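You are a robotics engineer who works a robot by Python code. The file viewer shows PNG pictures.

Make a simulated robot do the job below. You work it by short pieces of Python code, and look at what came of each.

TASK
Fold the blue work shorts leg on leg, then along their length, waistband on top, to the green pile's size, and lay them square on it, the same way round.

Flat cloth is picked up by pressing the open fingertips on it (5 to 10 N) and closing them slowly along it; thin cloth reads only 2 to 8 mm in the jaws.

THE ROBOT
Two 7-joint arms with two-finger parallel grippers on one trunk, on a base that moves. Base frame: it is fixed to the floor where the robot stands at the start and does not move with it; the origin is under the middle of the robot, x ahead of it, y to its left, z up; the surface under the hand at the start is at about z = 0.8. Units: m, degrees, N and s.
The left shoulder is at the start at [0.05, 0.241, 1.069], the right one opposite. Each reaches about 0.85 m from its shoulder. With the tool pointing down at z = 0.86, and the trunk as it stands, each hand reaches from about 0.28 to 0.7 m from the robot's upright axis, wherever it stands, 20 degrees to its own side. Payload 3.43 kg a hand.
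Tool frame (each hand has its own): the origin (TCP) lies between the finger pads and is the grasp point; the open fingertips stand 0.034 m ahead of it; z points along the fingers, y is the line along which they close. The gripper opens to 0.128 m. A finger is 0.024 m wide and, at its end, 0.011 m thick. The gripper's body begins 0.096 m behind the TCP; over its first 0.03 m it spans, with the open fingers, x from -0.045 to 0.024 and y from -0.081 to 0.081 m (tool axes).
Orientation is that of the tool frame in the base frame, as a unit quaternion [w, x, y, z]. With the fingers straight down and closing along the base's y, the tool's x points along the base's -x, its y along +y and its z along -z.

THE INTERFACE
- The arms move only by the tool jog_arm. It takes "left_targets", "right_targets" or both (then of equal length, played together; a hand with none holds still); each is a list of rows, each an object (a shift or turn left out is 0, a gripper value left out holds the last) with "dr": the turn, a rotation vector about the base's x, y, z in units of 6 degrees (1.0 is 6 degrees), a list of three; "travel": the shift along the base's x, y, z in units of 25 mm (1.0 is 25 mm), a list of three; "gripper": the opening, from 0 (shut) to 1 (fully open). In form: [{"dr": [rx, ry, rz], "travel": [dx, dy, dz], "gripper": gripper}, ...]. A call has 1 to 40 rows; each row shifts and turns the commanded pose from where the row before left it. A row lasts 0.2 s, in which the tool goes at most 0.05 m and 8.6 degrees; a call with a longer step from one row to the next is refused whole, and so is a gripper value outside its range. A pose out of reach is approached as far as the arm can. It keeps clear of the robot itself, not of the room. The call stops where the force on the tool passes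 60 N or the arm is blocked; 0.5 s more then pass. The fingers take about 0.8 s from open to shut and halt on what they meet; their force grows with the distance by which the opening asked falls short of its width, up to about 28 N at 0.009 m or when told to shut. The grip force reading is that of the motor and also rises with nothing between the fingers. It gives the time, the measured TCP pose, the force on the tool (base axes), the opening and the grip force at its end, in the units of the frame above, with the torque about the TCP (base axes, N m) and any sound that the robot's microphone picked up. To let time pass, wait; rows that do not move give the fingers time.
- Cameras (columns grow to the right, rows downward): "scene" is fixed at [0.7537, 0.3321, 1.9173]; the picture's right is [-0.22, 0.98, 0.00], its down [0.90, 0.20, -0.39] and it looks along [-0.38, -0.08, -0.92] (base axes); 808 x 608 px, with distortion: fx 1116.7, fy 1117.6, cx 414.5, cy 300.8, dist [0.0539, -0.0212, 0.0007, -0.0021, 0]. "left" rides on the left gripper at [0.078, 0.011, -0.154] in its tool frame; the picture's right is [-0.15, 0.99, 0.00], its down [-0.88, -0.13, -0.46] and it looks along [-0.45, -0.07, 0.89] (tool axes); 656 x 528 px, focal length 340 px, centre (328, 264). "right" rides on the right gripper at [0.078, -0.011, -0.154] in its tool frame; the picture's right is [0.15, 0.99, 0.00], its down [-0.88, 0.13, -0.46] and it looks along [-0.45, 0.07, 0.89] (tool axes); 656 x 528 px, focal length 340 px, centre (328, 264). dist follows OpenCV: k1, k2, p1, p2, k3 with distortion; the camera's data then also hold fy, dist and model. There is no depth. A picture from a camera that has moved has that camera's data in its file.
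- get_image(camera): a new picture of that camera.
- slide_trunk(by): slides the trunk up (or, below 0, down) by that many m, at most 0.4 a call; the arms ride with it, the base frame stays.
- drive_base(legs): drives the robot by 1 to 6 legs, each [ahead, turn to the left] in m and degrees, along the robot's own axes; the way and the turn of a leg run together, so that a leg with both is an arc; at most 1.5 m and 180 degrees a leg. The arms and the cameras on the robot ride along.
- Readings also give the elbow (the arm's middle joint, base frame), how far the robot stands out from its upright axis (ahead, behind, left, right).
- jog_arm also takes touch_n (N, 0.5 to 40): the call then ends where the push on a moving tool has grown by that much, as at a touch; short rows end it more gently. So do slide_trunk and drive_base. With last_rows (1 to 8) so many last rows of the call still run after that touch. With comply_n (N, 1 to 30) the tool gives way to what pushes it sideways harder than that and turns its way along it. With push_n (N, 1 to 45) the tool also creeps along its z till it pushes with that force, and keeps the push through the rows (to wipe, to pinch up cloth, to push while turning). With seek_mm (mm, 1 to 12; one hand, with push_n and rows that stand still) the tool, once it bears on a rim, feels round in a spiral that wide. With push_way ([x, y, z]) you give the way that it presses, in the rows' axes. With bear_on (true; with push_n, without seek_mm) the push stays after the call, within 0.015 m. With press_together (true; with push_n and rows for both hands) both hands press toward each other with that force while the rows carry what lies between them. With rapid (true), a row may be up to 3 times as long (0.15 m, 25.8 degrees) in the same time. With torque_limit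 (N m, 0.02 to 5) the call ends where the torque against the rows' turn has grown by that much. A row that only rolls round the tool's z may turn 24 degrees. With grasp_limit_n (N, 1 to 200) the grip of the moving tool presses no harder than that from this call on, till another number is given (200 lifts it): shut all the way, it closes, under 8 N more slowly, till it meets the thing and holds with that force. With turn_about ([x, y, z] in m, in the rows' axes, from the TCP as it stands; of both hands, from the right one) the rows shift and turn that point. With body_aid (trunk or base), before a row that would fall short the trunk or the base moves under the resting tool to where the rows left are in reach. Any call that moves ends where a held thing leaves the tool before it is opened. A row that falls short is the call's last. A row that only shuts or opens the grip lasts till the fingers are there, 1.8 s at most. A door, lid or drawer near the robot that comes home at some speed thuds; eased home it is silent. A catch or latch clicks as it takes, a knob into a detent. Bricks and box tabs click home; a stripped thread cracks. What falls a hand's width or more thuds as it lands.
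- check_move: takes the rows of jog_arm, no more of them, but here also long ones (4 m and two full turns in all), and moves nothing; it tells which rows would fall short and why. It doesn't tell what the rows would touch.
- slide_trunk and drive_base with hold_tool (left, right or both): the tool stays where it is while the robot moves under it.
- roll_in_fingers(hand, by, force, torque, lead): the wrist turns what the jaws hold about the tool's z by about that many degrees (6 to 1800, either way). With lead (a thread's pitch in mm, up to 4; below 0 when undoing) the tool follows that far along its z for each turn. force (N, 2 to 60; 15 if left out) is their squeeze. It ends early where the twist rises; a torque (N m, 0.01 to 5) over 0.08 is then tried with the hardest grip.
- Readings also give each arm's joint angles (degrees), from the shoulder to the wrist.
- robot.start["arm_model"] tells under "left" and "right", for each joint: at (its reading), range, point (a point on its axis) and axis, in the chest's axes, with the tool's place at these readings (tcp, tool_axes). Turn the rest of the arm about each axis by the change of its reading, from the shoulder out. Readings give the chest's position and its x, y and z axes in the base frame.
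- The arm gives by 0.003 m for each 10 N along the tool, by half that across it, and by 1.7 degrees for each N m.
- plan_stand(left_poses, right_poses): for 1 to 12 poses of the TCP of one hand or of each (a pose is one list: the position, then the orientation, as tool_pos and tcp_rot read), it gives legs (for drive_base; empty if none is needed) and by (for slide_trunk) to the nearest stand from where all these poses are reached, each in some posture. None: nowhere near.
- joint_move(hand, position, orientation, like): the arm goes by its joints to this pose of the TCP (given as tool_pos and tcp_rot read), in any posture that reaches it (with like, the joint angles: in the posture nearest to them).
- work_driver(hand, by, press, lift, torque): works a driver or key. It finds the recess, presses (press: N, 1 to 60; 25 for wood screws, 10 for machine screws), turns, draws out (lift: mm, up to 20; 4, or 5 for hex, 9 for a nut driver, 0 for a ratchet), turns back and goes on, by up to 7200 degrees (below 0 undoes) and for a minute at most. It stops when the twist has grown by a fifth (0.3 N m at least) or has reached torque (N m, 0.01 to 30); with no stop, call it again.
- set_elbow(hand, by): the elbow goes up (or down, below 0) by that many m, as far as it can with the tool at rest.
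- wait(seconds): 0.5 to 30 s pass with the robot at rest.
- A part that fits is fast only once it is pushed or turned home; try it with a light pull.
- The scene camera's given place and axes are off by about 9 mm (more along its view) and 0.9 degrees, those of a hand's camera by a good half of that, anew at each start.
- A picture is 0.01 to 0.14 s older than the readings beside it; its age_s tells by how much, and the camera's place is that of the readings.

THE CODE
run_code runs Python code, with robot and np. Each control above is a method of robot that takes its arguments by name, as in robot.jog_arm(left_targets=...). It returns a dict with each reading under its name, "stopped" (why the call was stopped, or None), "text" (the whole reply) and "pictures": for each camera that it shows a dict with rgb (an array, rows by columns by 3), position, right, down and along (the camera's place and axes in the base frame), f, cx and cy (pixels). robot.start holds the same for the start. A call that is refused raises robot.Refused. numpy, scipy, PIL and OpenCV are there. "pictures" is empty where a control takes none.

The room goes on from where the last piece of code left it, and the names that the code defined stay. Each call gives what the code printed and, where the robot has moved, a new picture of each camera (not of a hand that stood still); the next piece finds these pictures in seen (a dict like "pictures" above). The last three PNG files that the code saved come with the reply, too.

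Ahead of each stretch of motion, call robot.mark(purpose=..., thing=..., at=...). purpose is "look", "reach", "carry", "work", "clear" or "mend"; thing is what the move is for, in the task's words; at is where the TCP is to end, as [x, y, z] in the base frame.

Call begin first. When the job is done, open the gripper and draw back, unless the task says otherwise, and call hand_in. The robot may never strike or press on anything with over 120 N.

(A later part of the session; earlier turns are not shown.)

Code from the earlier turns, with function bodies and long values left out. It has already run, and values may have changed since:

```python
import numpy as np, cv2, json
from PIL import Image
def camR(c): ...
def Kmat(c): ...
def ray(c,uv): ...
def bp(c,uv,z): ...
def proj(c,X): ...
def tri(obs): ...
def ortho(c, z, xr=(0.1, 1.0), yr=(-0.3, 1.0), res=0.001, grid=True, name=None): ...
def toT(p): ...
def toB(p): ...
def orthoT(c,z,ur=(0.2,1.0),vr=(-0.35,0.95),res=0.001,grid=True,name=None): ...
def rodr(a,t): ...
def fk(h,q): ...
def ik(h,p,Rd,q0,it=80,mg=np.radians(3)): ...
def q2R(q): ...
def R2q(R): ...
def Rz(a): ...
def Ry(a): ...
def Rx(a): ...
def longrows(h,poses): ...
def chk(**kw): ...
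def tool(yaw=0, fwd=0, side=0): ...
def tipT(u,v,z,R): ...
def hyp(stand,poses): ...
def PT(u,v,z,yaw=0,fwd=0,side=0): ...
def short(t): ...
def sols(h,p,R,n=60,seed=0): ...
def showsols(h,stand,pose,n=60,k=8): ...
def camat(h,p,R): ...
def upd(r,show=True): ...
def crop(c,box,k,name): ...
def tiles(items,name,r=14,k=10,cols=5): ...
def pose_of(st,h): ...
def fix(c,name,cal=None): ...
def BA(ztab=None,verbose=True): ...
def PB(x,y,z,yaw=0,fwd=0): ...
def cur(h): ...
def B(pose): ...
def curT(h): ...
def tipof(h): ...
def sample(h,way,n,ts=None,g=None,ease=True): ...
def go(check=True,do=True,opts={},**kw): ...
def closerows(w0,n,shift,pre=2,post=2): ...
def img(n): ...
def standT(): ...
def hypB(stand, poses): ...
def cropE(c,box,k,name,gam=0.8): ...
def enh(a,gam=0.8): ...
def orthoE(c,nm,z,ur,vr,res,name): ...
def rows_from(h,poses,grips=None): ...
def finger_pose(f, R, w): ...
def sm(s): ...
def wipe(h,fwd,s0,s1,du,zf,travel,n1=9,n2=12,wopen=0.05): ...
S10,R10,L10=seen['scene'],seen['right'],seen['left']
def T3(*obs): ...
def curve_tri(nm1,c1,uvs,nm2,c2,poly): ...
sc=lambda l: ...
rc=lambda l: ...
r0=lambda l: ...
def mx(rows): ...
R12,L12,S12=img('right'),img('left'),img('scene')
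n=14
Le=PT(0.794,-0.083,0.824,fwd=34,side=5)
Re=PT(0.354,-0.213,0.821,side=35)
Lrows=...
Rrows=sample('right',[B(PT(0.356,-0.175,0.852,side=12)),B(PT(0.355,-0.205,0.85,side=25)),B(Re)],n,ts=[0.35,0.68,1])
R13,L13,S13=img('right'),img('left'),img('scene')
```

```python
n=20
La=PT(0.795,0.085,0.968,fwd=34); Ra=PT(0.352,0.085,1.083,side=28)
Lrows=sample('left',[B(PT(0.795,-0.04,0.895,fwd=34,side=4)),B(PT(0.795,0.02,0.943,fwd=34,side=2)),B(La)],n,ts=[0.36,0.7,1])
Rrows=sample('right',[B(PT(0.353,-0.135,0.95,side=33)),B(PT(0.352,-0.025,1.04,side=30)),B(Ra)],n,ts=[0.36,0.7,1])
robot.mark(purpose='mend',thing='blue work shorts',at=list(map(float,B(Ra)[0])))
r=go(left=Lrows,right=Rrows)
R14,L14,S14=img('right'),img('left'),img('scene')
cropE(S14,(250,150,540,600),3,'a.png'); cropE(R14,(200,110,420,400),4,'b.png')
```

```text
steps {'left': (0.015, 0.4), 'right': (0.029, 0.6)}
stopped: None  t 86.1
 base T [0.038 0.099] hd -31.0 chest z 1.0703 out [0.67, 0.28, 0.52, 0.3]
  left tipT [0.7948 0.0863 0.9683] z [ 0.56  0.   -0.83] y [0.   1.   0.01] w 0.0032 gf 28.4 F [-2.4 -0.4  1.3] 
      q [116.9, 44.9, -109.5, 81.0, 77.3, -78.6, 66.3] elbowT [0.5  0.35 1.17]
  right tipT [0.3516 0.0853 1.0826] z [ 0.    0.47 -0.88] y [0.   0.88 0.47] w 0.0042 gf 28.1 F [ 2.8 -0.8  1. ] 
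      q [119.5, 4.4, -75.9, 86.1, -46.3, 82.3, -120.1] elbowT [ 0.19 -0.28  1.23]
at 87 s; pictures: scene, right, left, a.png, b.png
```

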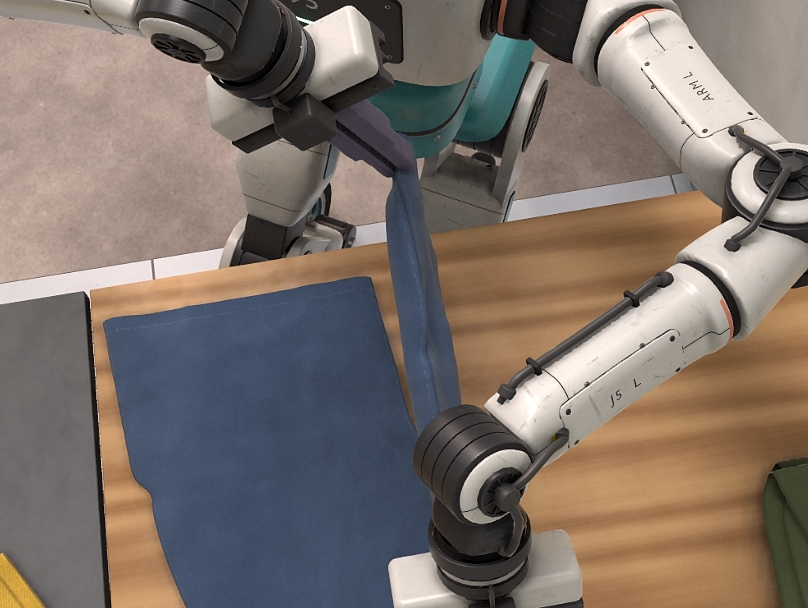

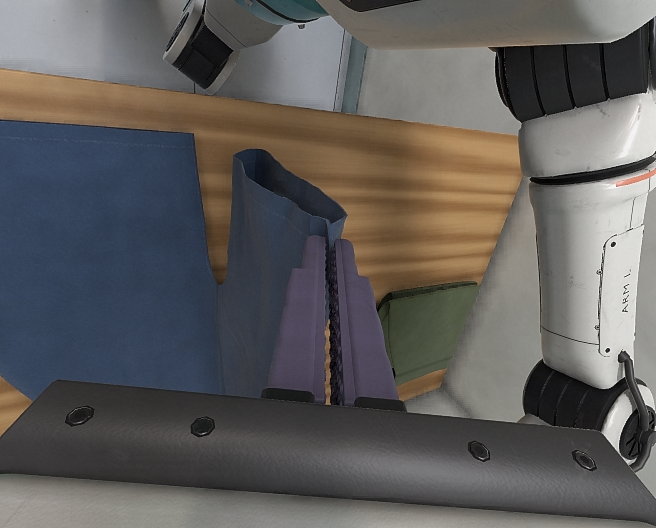

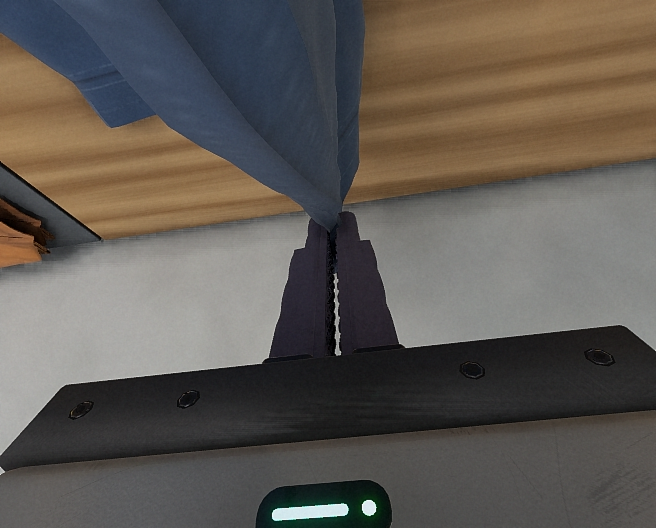

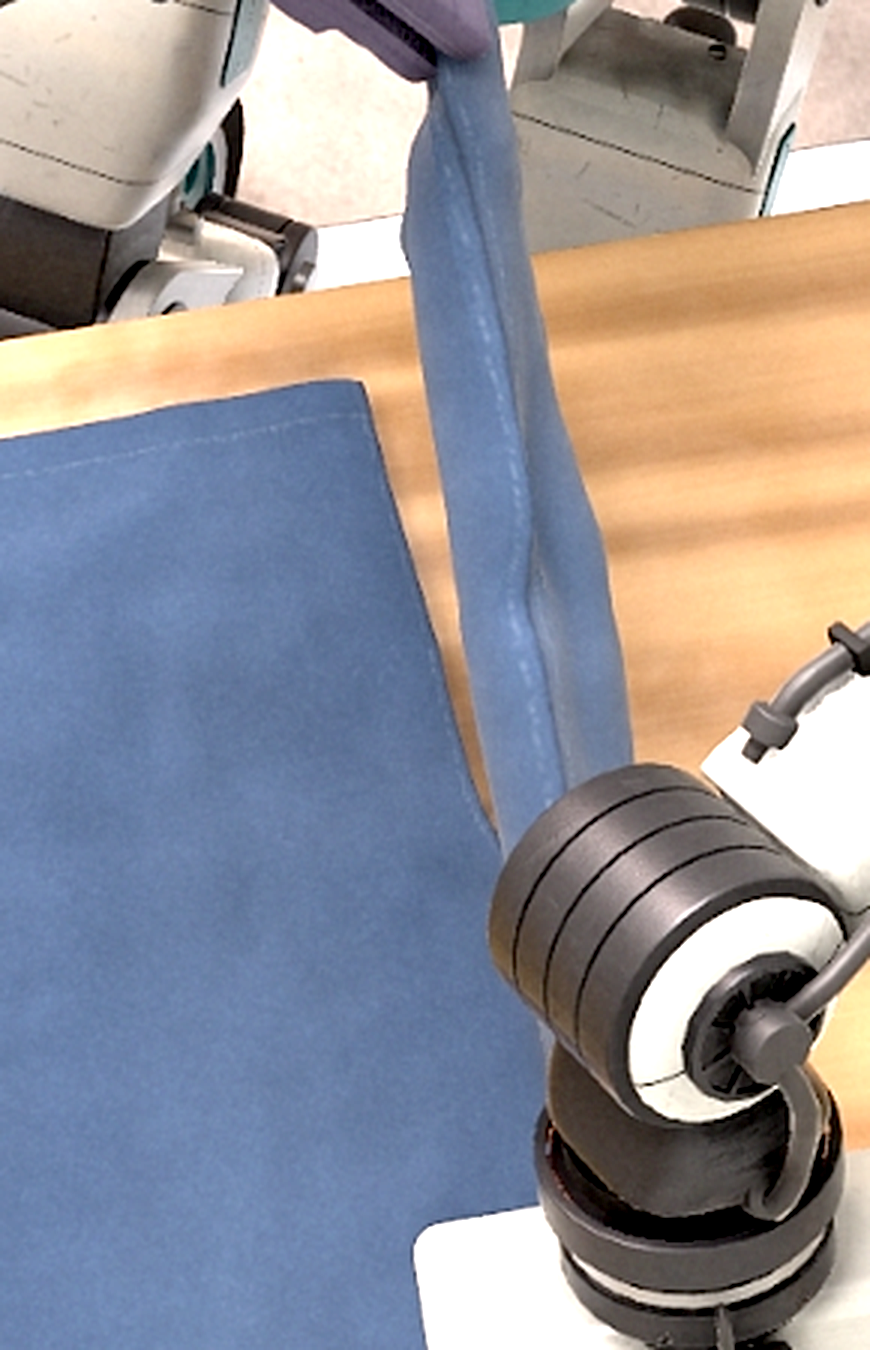

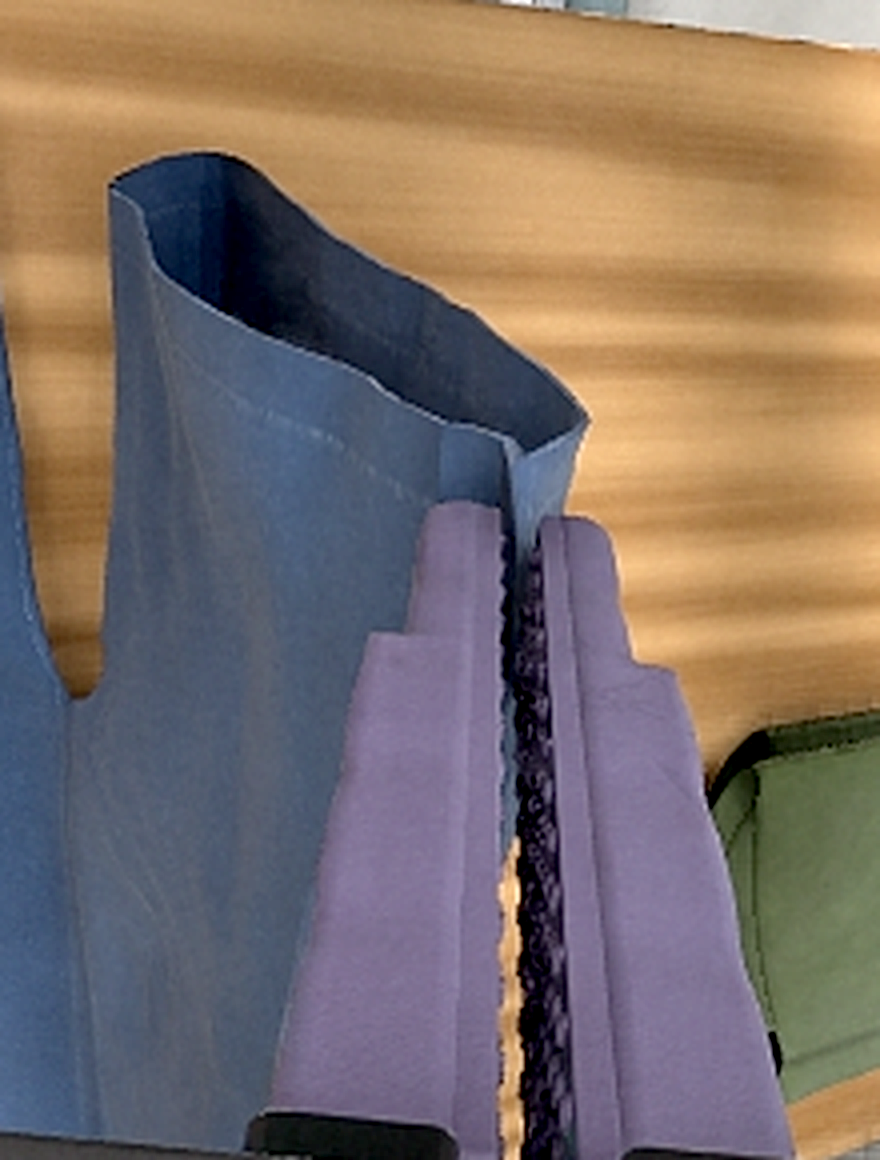

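```python
c=fix(R14,'right')
for z in(0.80,0.81,0.82,0.83,0.84):
    p=toT(bp(c,(227.3,155.8),z)[0]); print(z,np.round(p,3),round(np.linalg.norm(p-tipof('right')),3),np.round(toT(bp(c,(253,148),z)[0]),3))
print('lower inner',toT(bp(c,(193.5,133),0.801)[0]),'crotch',toT(bp(c,(219.5,284),0.803)[0]))
print('lower outer',toT(bp(fix(S14,'scene'),(104,319),0.803)[0]),'inner',toT(bp(fix(S14,'scene'),(371,276),0.801)[0]))
print('waistR',toT(bp(fix(L14,'left'),(110,128),0.808)[0]))
```

```text
0.8 [0.352 0.093 0.8  ] 0.283 [0.34  0.125 0.8  ]
0.81 [0.35 0.09 0.81] 0.273 [0.339 0.122 0.81 ]
0.82 [0.348 0.088 0.82 ] 0.263 [0.337 0.119 0.82 ]
0.83 [0.346 0.086 0.83 ] 0.253 [0.335 0.116 0.83 ]
0.84 [0.344 0.083 0.84 ] 0.243 [0.334 0.113 0.84 ]
lower inner [0.32764743 0.05399912 0.801     ] crotch [0.53382317 0.08226575 0.803     ]
lower outer [ 0.32719818 -0.23047244  0.803     ] inner [0.32756631 0.05393766 0.801     ]
waistR [ 0.81498106 -0.10740183  0.808     ]
at 87 s; pictures: none, as the robot has not moved
```

```python
n=24
ts=[0.1,0.35,0.6,0.83,1]
Le=PT(0.795,-0.083,0.824,fwd=34,side=5); Re=PT(0.353,-0.209,0.821,side=35)
Lrows=sample('left',[B(PT(0.795,v,z,fwd=34,side=s)) for v,z,s in[(0.066,0.96,0),(0.0,0.947,2),(-0.05,0.906,3),(-0.076,0.858,4)]]+[B(Le)],n,ts=ts)
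Rrows=sample('right',[B(PT(0.351,v,z,side=s)) for v,z,s in[(0.052,1.06,28),(-0.053,1.032,30),(-0.14,0.965,32),(-0.19,0.882,34)]]+[B(Re)],n,ts=ts)
robot.mark(purpose='work',thing='blue work shorts',at=list(map(float,B(Re)[0])))
r=go(left=Lrows,right=Rrows)
R15,L15,S15=img('right'),img('left'),img('scene')
orthoE(S15,'scene',0.81,(0.27,0.72),(-0.3,0.2),0.0005,'a.png')
orthoE(L15,'left',0.812,(0.6,0.9),(-0.25,0.2),0.0004,'b.png')
cropE(R15,(260,170,560,410),4,'c.png')
```

```text
steps {'left': (0.015, 0.4), 'right': (0.025, 0.5)}
stopped: None  t 92.1
 base T [0.038 0.099] hd -31.0 chest z 1.0711 out [0.75, 0.28, 0.35, 0.51]
  left tipT [ 0.795  -0.0841  0.8239] z [ 0.56  0.07 -0.83] y [0.   1.   0.08] w 0.0032 gf 27.9 F [-1.  -1.3  3.7] 
      q [95.9, 10.2, -112.2, 45.0, 75.2, -70.0, 70.8] elbowT [0.49 0.15 1.1 ]
  right tipT [ 0.3533 -0.2103  0.8212] z [ 0.    0.57 -0.82] y [-0.    0.82  0.57] w 0.0042 gf 28.1 F [2.  1.9 2.8] 
      q [83.7, 44.2, -86.1, 91.4, -60.8, 80.6, -167.0] elbowT [ 0.06 -0.43  1.05]
at 92 s; pictures: scene, right, left, a.png, b.png, c.png
```

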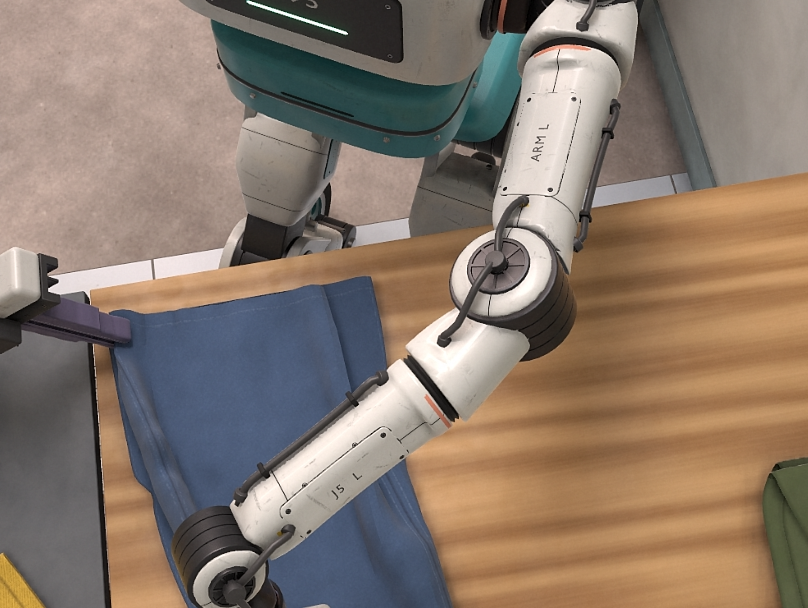

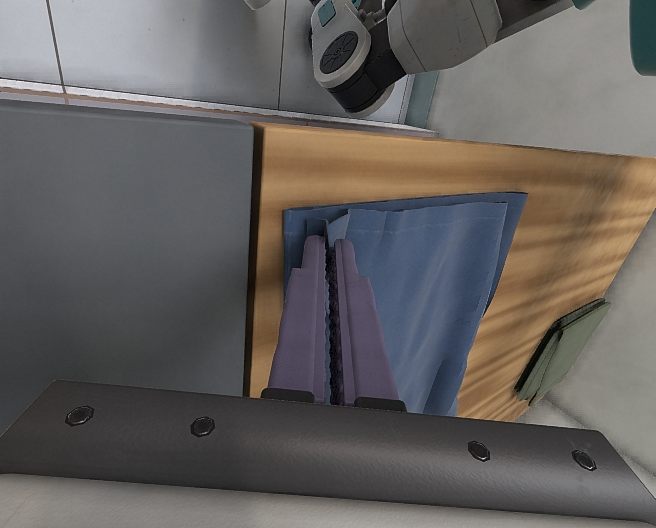

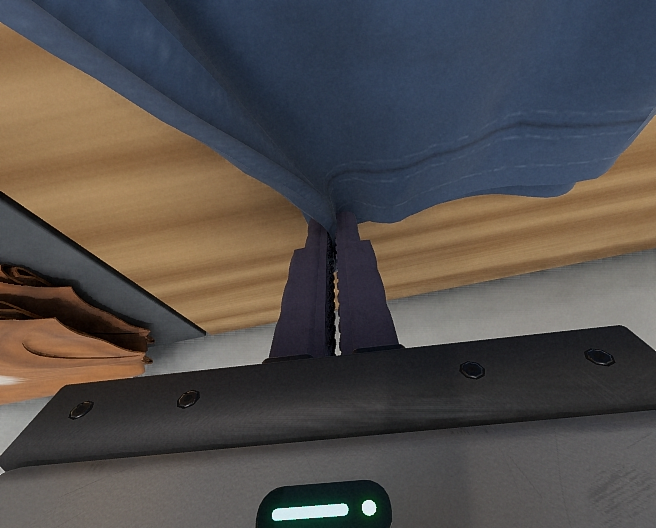

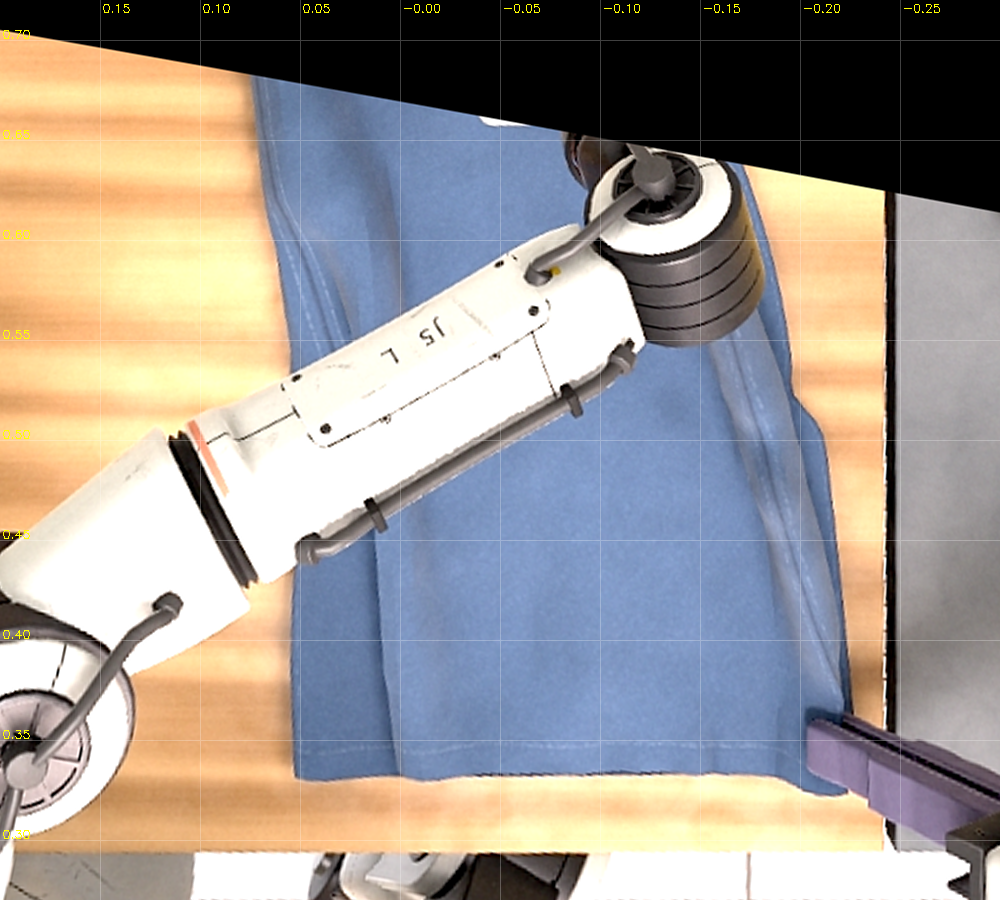

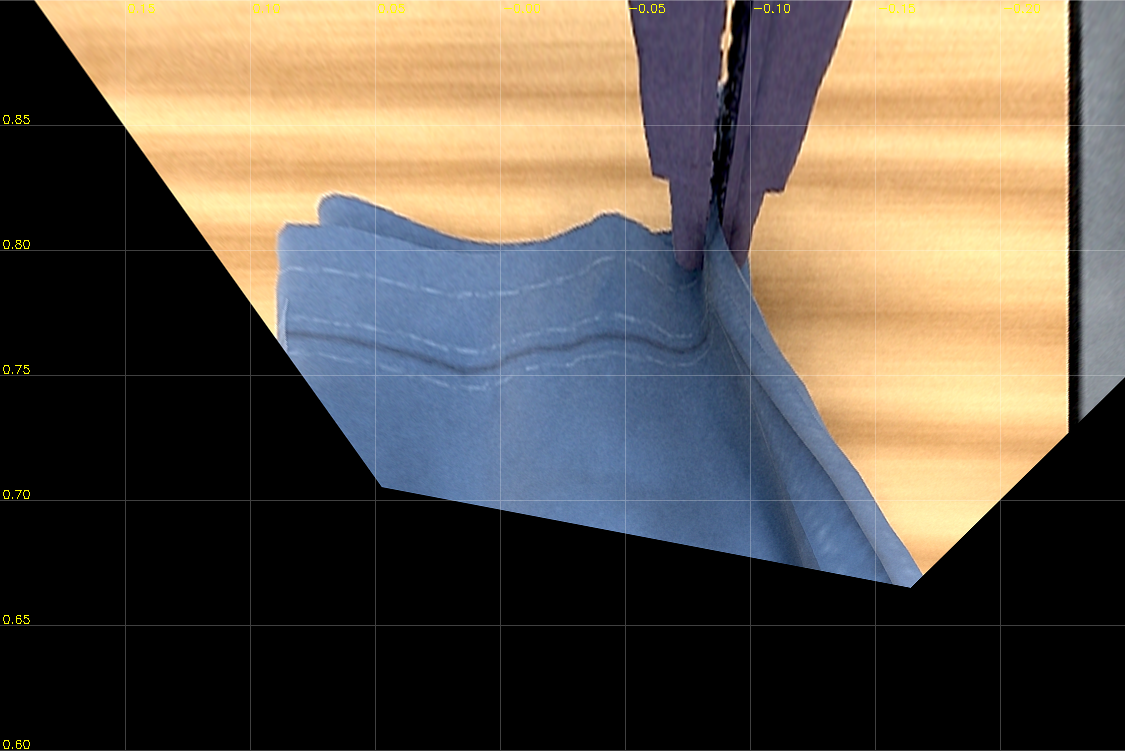

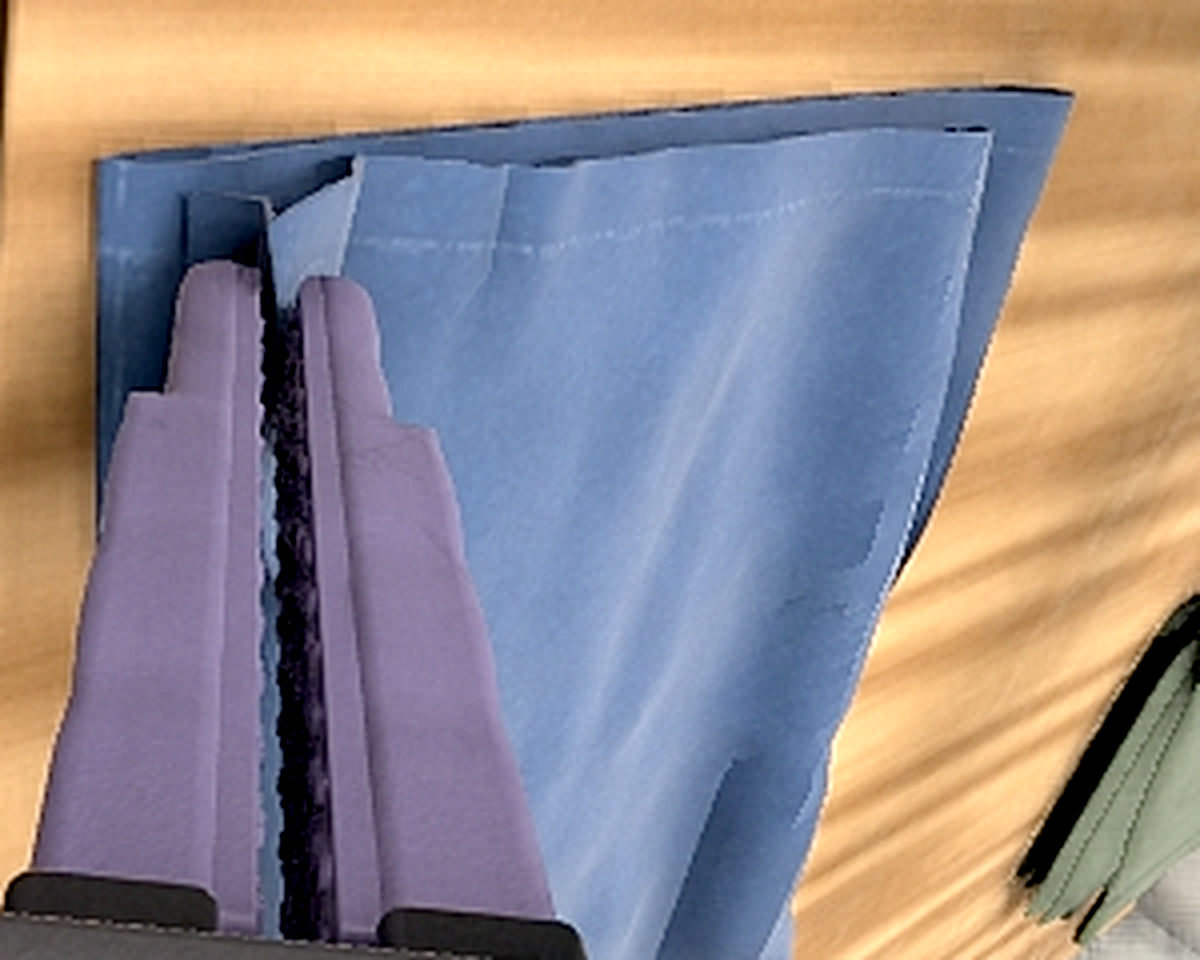

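```python
cropE(S15,(95,260,395,380),5,'a.png',gam=0.9)
cropE(R15,(290,185,540,260),6,'b.png',gam=0.9)
cropE(S15,(330,440,480,608),7,'c.png',gam=0.9)
print(T3(('right',R15,(507.5,202.7)),('scene',S15,(325.5,284.5))))
print(toT(fix(R15,'right')['position']))
```

```text
(array([0.3338, 0.0039, 0.8114]), np.float64(0.8))
[ 0.26654667 -0.32516457  0.96578925]
at 92 s; pictures: a.png, b.png, c.png
```

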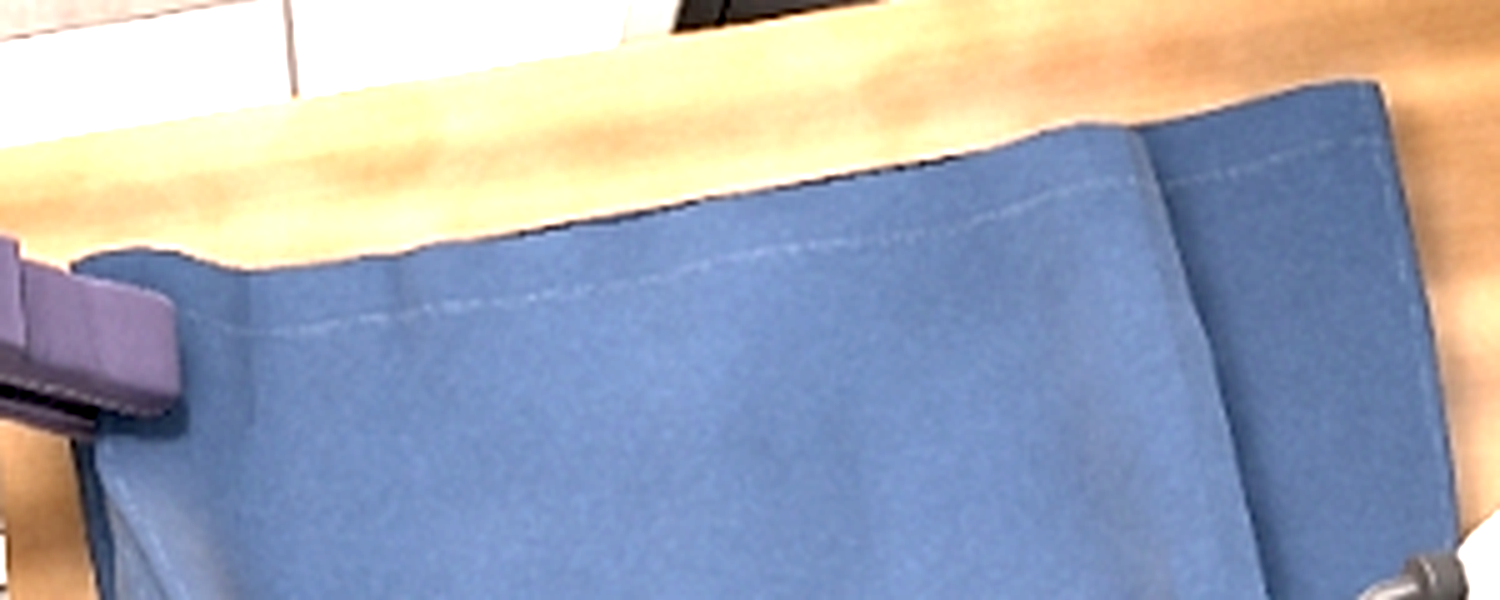

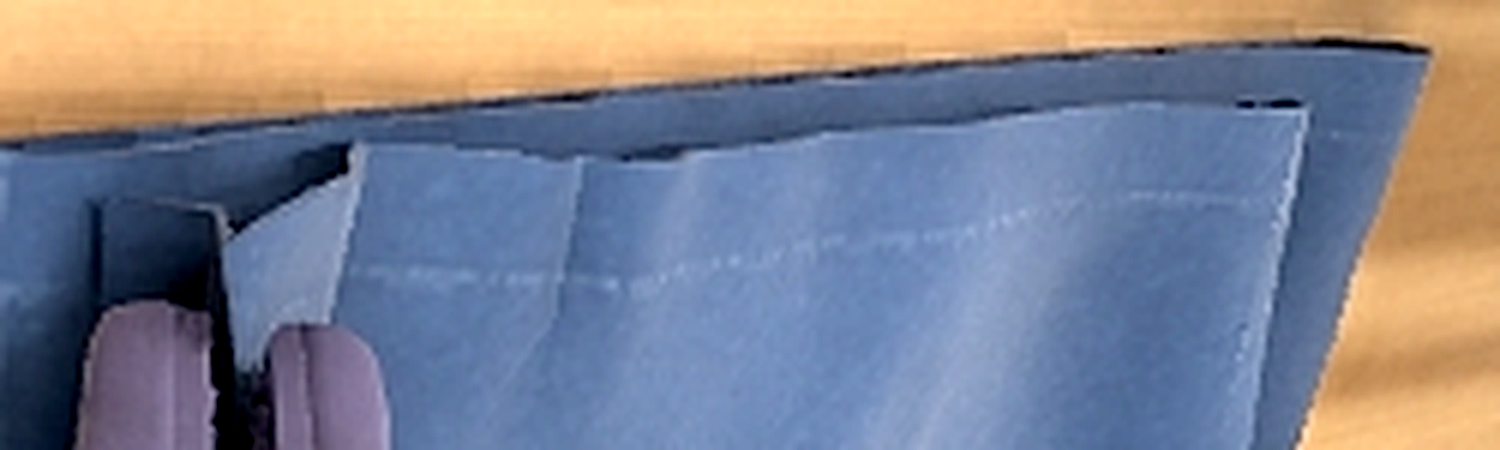

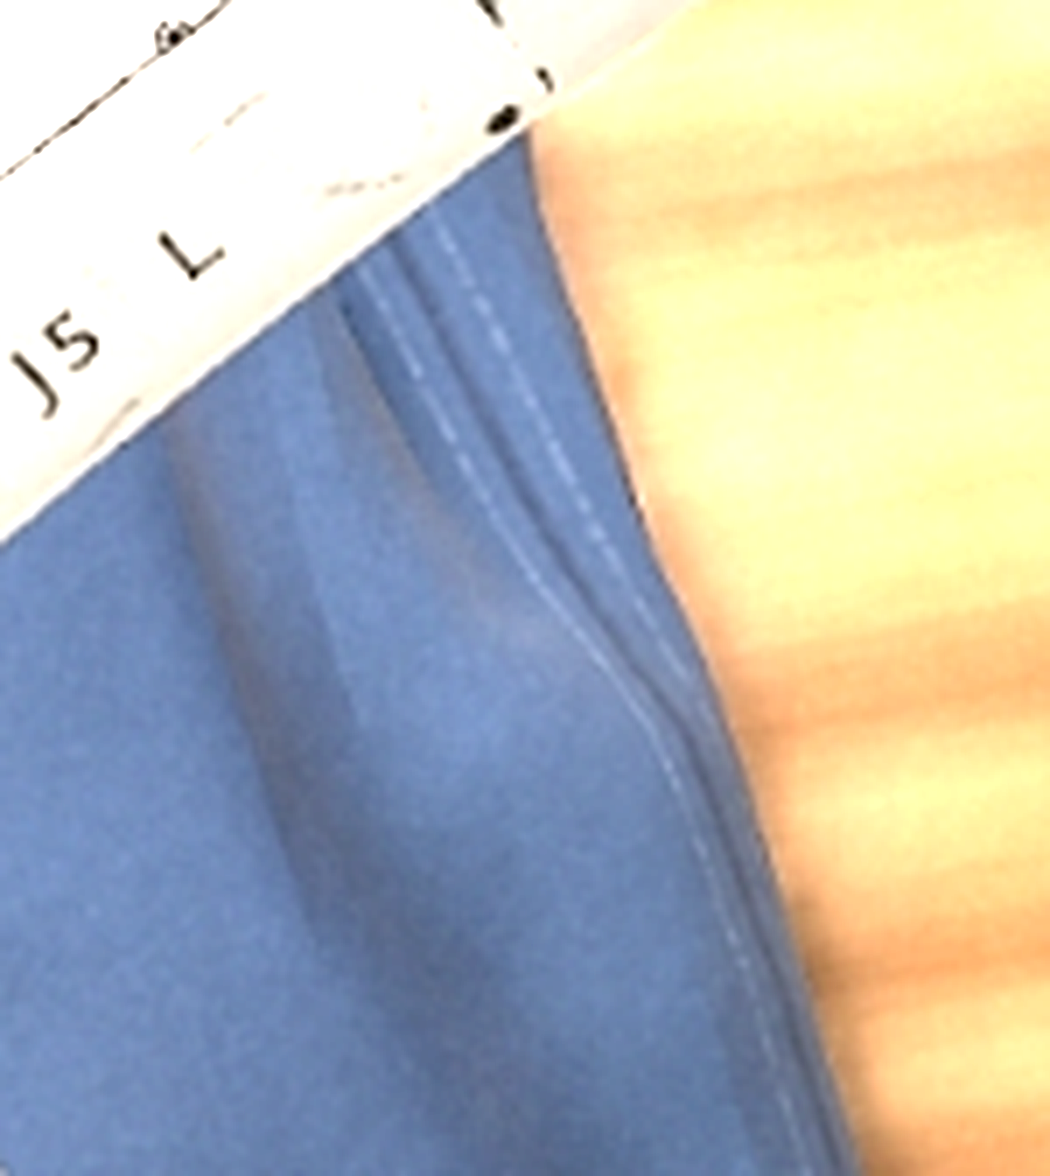

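```python
def cropG(c,box,k,name,lo=15,hi=120):
    im=Image.fromarray(c['rgb']).crop(box); im=im.resize((im.width*k,im.height*k),Image.BICUBIC)
    a=np.clip((np.array(im).astype(float)-lo)/(hi-lo),0,1)**0.75*255
    Image.fromarray(a.astype(np.uint8)).save(name)
cropG(R14,(205,135,365,300),8,'a.png',10,130)
cropG(R15,(440,190,540,420),6,'b.png',40,170)
cropG(S10,(130,255,420,400),5,'c.png',40,150)
```

```text
at 92 s; pictures: a.png, b.png, c.png
```

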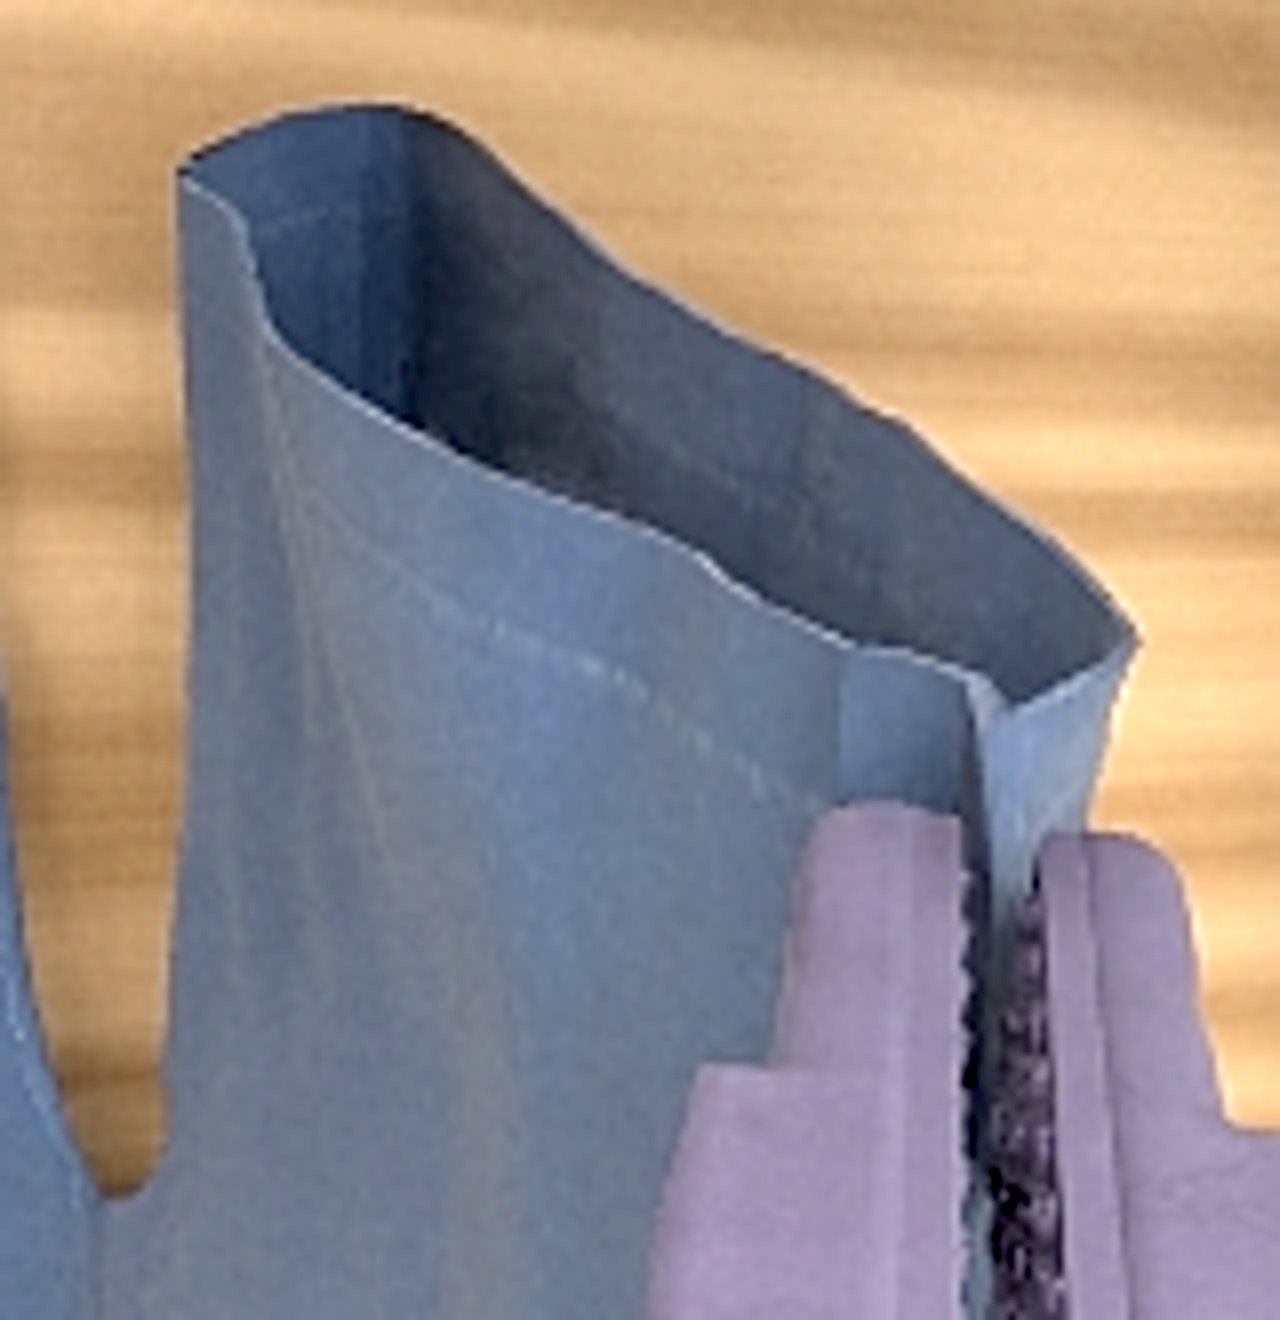

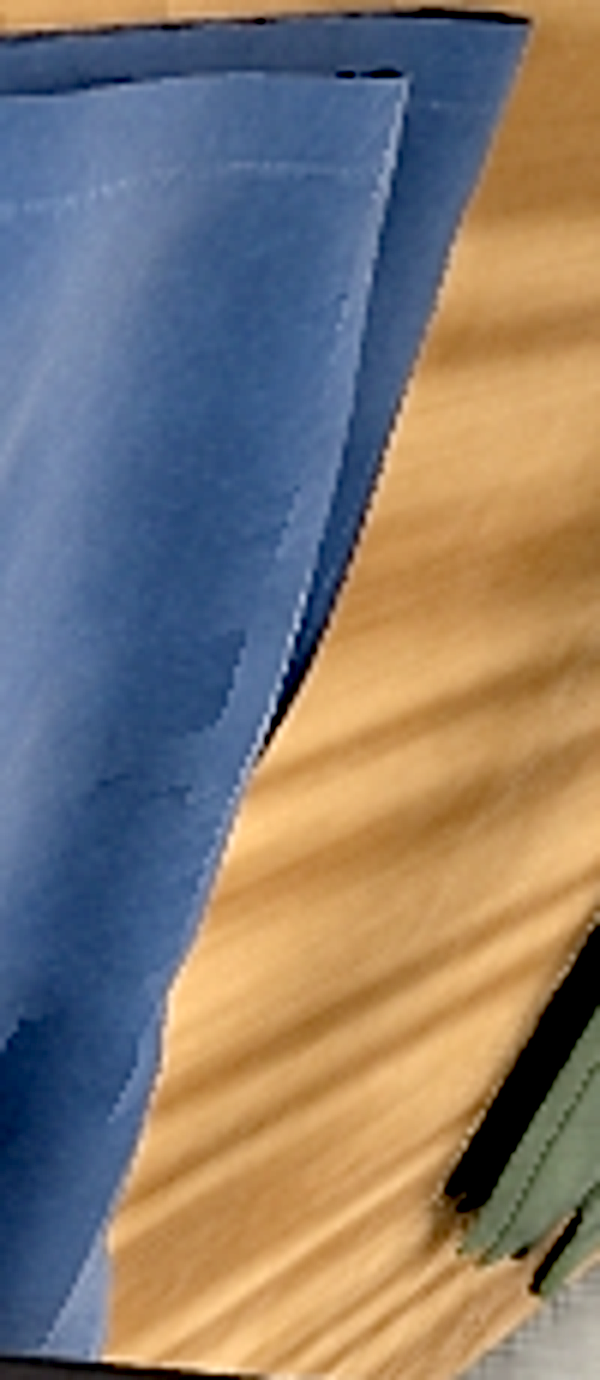

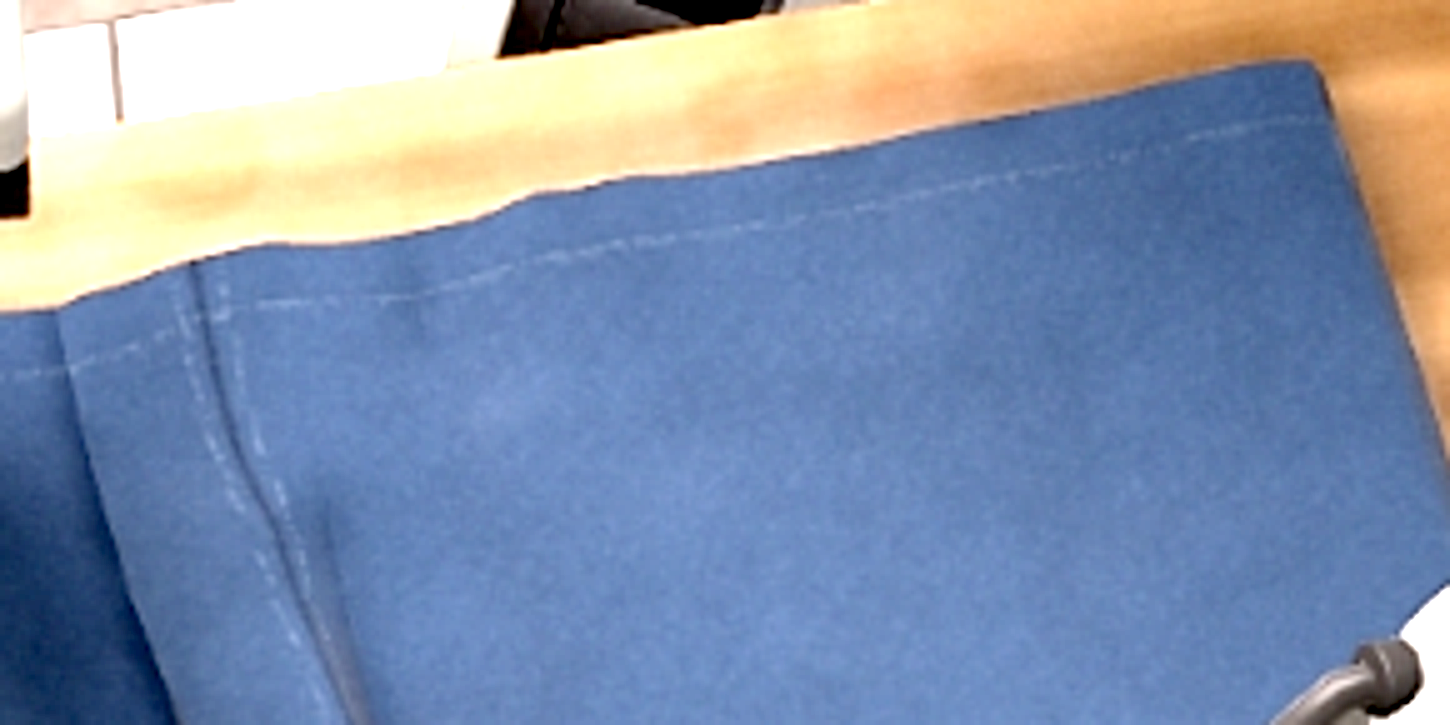

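```python
n=22
La=PT(0.795,0.115,0.963,fwd=34); Ra=PT(0.350,0.135,1.083,side=28)
Lrows=sample('left',[B(PT(0.795,-0.025,0.88,fwd=34,side=4)),B(PT(0.795,0.04,0.935,fwd=34,side=2)),B(La)],n,ts=[0.33,0.67,1])
Rrows=sample('right',[B(PT(0.353,-0.115,0.925,side=33)),B(PT(0.351,0.0,1.025,side=30)),B(Ra)],n,ts=[0.33,0.67,1])
robot.mark(purpose='mend',thing='blue work shorts',at=list(map(float,B(Ra)[0])))
r=go(left=Lrows,right=Rrows)
if r:
    R16,L16,S16=img('right'),img('left'),img('scene')
    cropG(S16,(330,130,560,560),3,'a.png',30,170); cropG(R16,(150,115,370,320),6,'b.png',10,150)
```

```text
steps {'left': (0.015, 0.4), 'right': (0.028, 0.5)}
stopped: None  t 97.3
 base T [0.038 0.099] hd -31.0 chest z 1.0709 out [0.65, 0.28, 0.53, 0.29]
  left tipT [0.7944 0.1154 0.963 ] z [ 0.56  0.   -0.83] y [-0.  1.  0.] w 0.0032 gf 27.4 F [-2.4 -0.6  1. ] 
      q [118.1, 49.7, -110.8, 84.5, 76.8, -78.1, 65.7] elbowT [0.49 0.37 1.17]
  right tipT [0.3505 0.1357 1.082 ] z [ 0.    0.48 -0.88] y [0.   0.88 0.48] w 0.0042 gf 28.1 F [ 3.1 -0.9  1.1] 
      q [119.9, -2.8, -74.3, 83.3, -48.3, 79.9, -115.9] elbowT [ 0.21 -0.24  1.23]
at 98 s; pictures: scene, right, left, a.png, b.png
```

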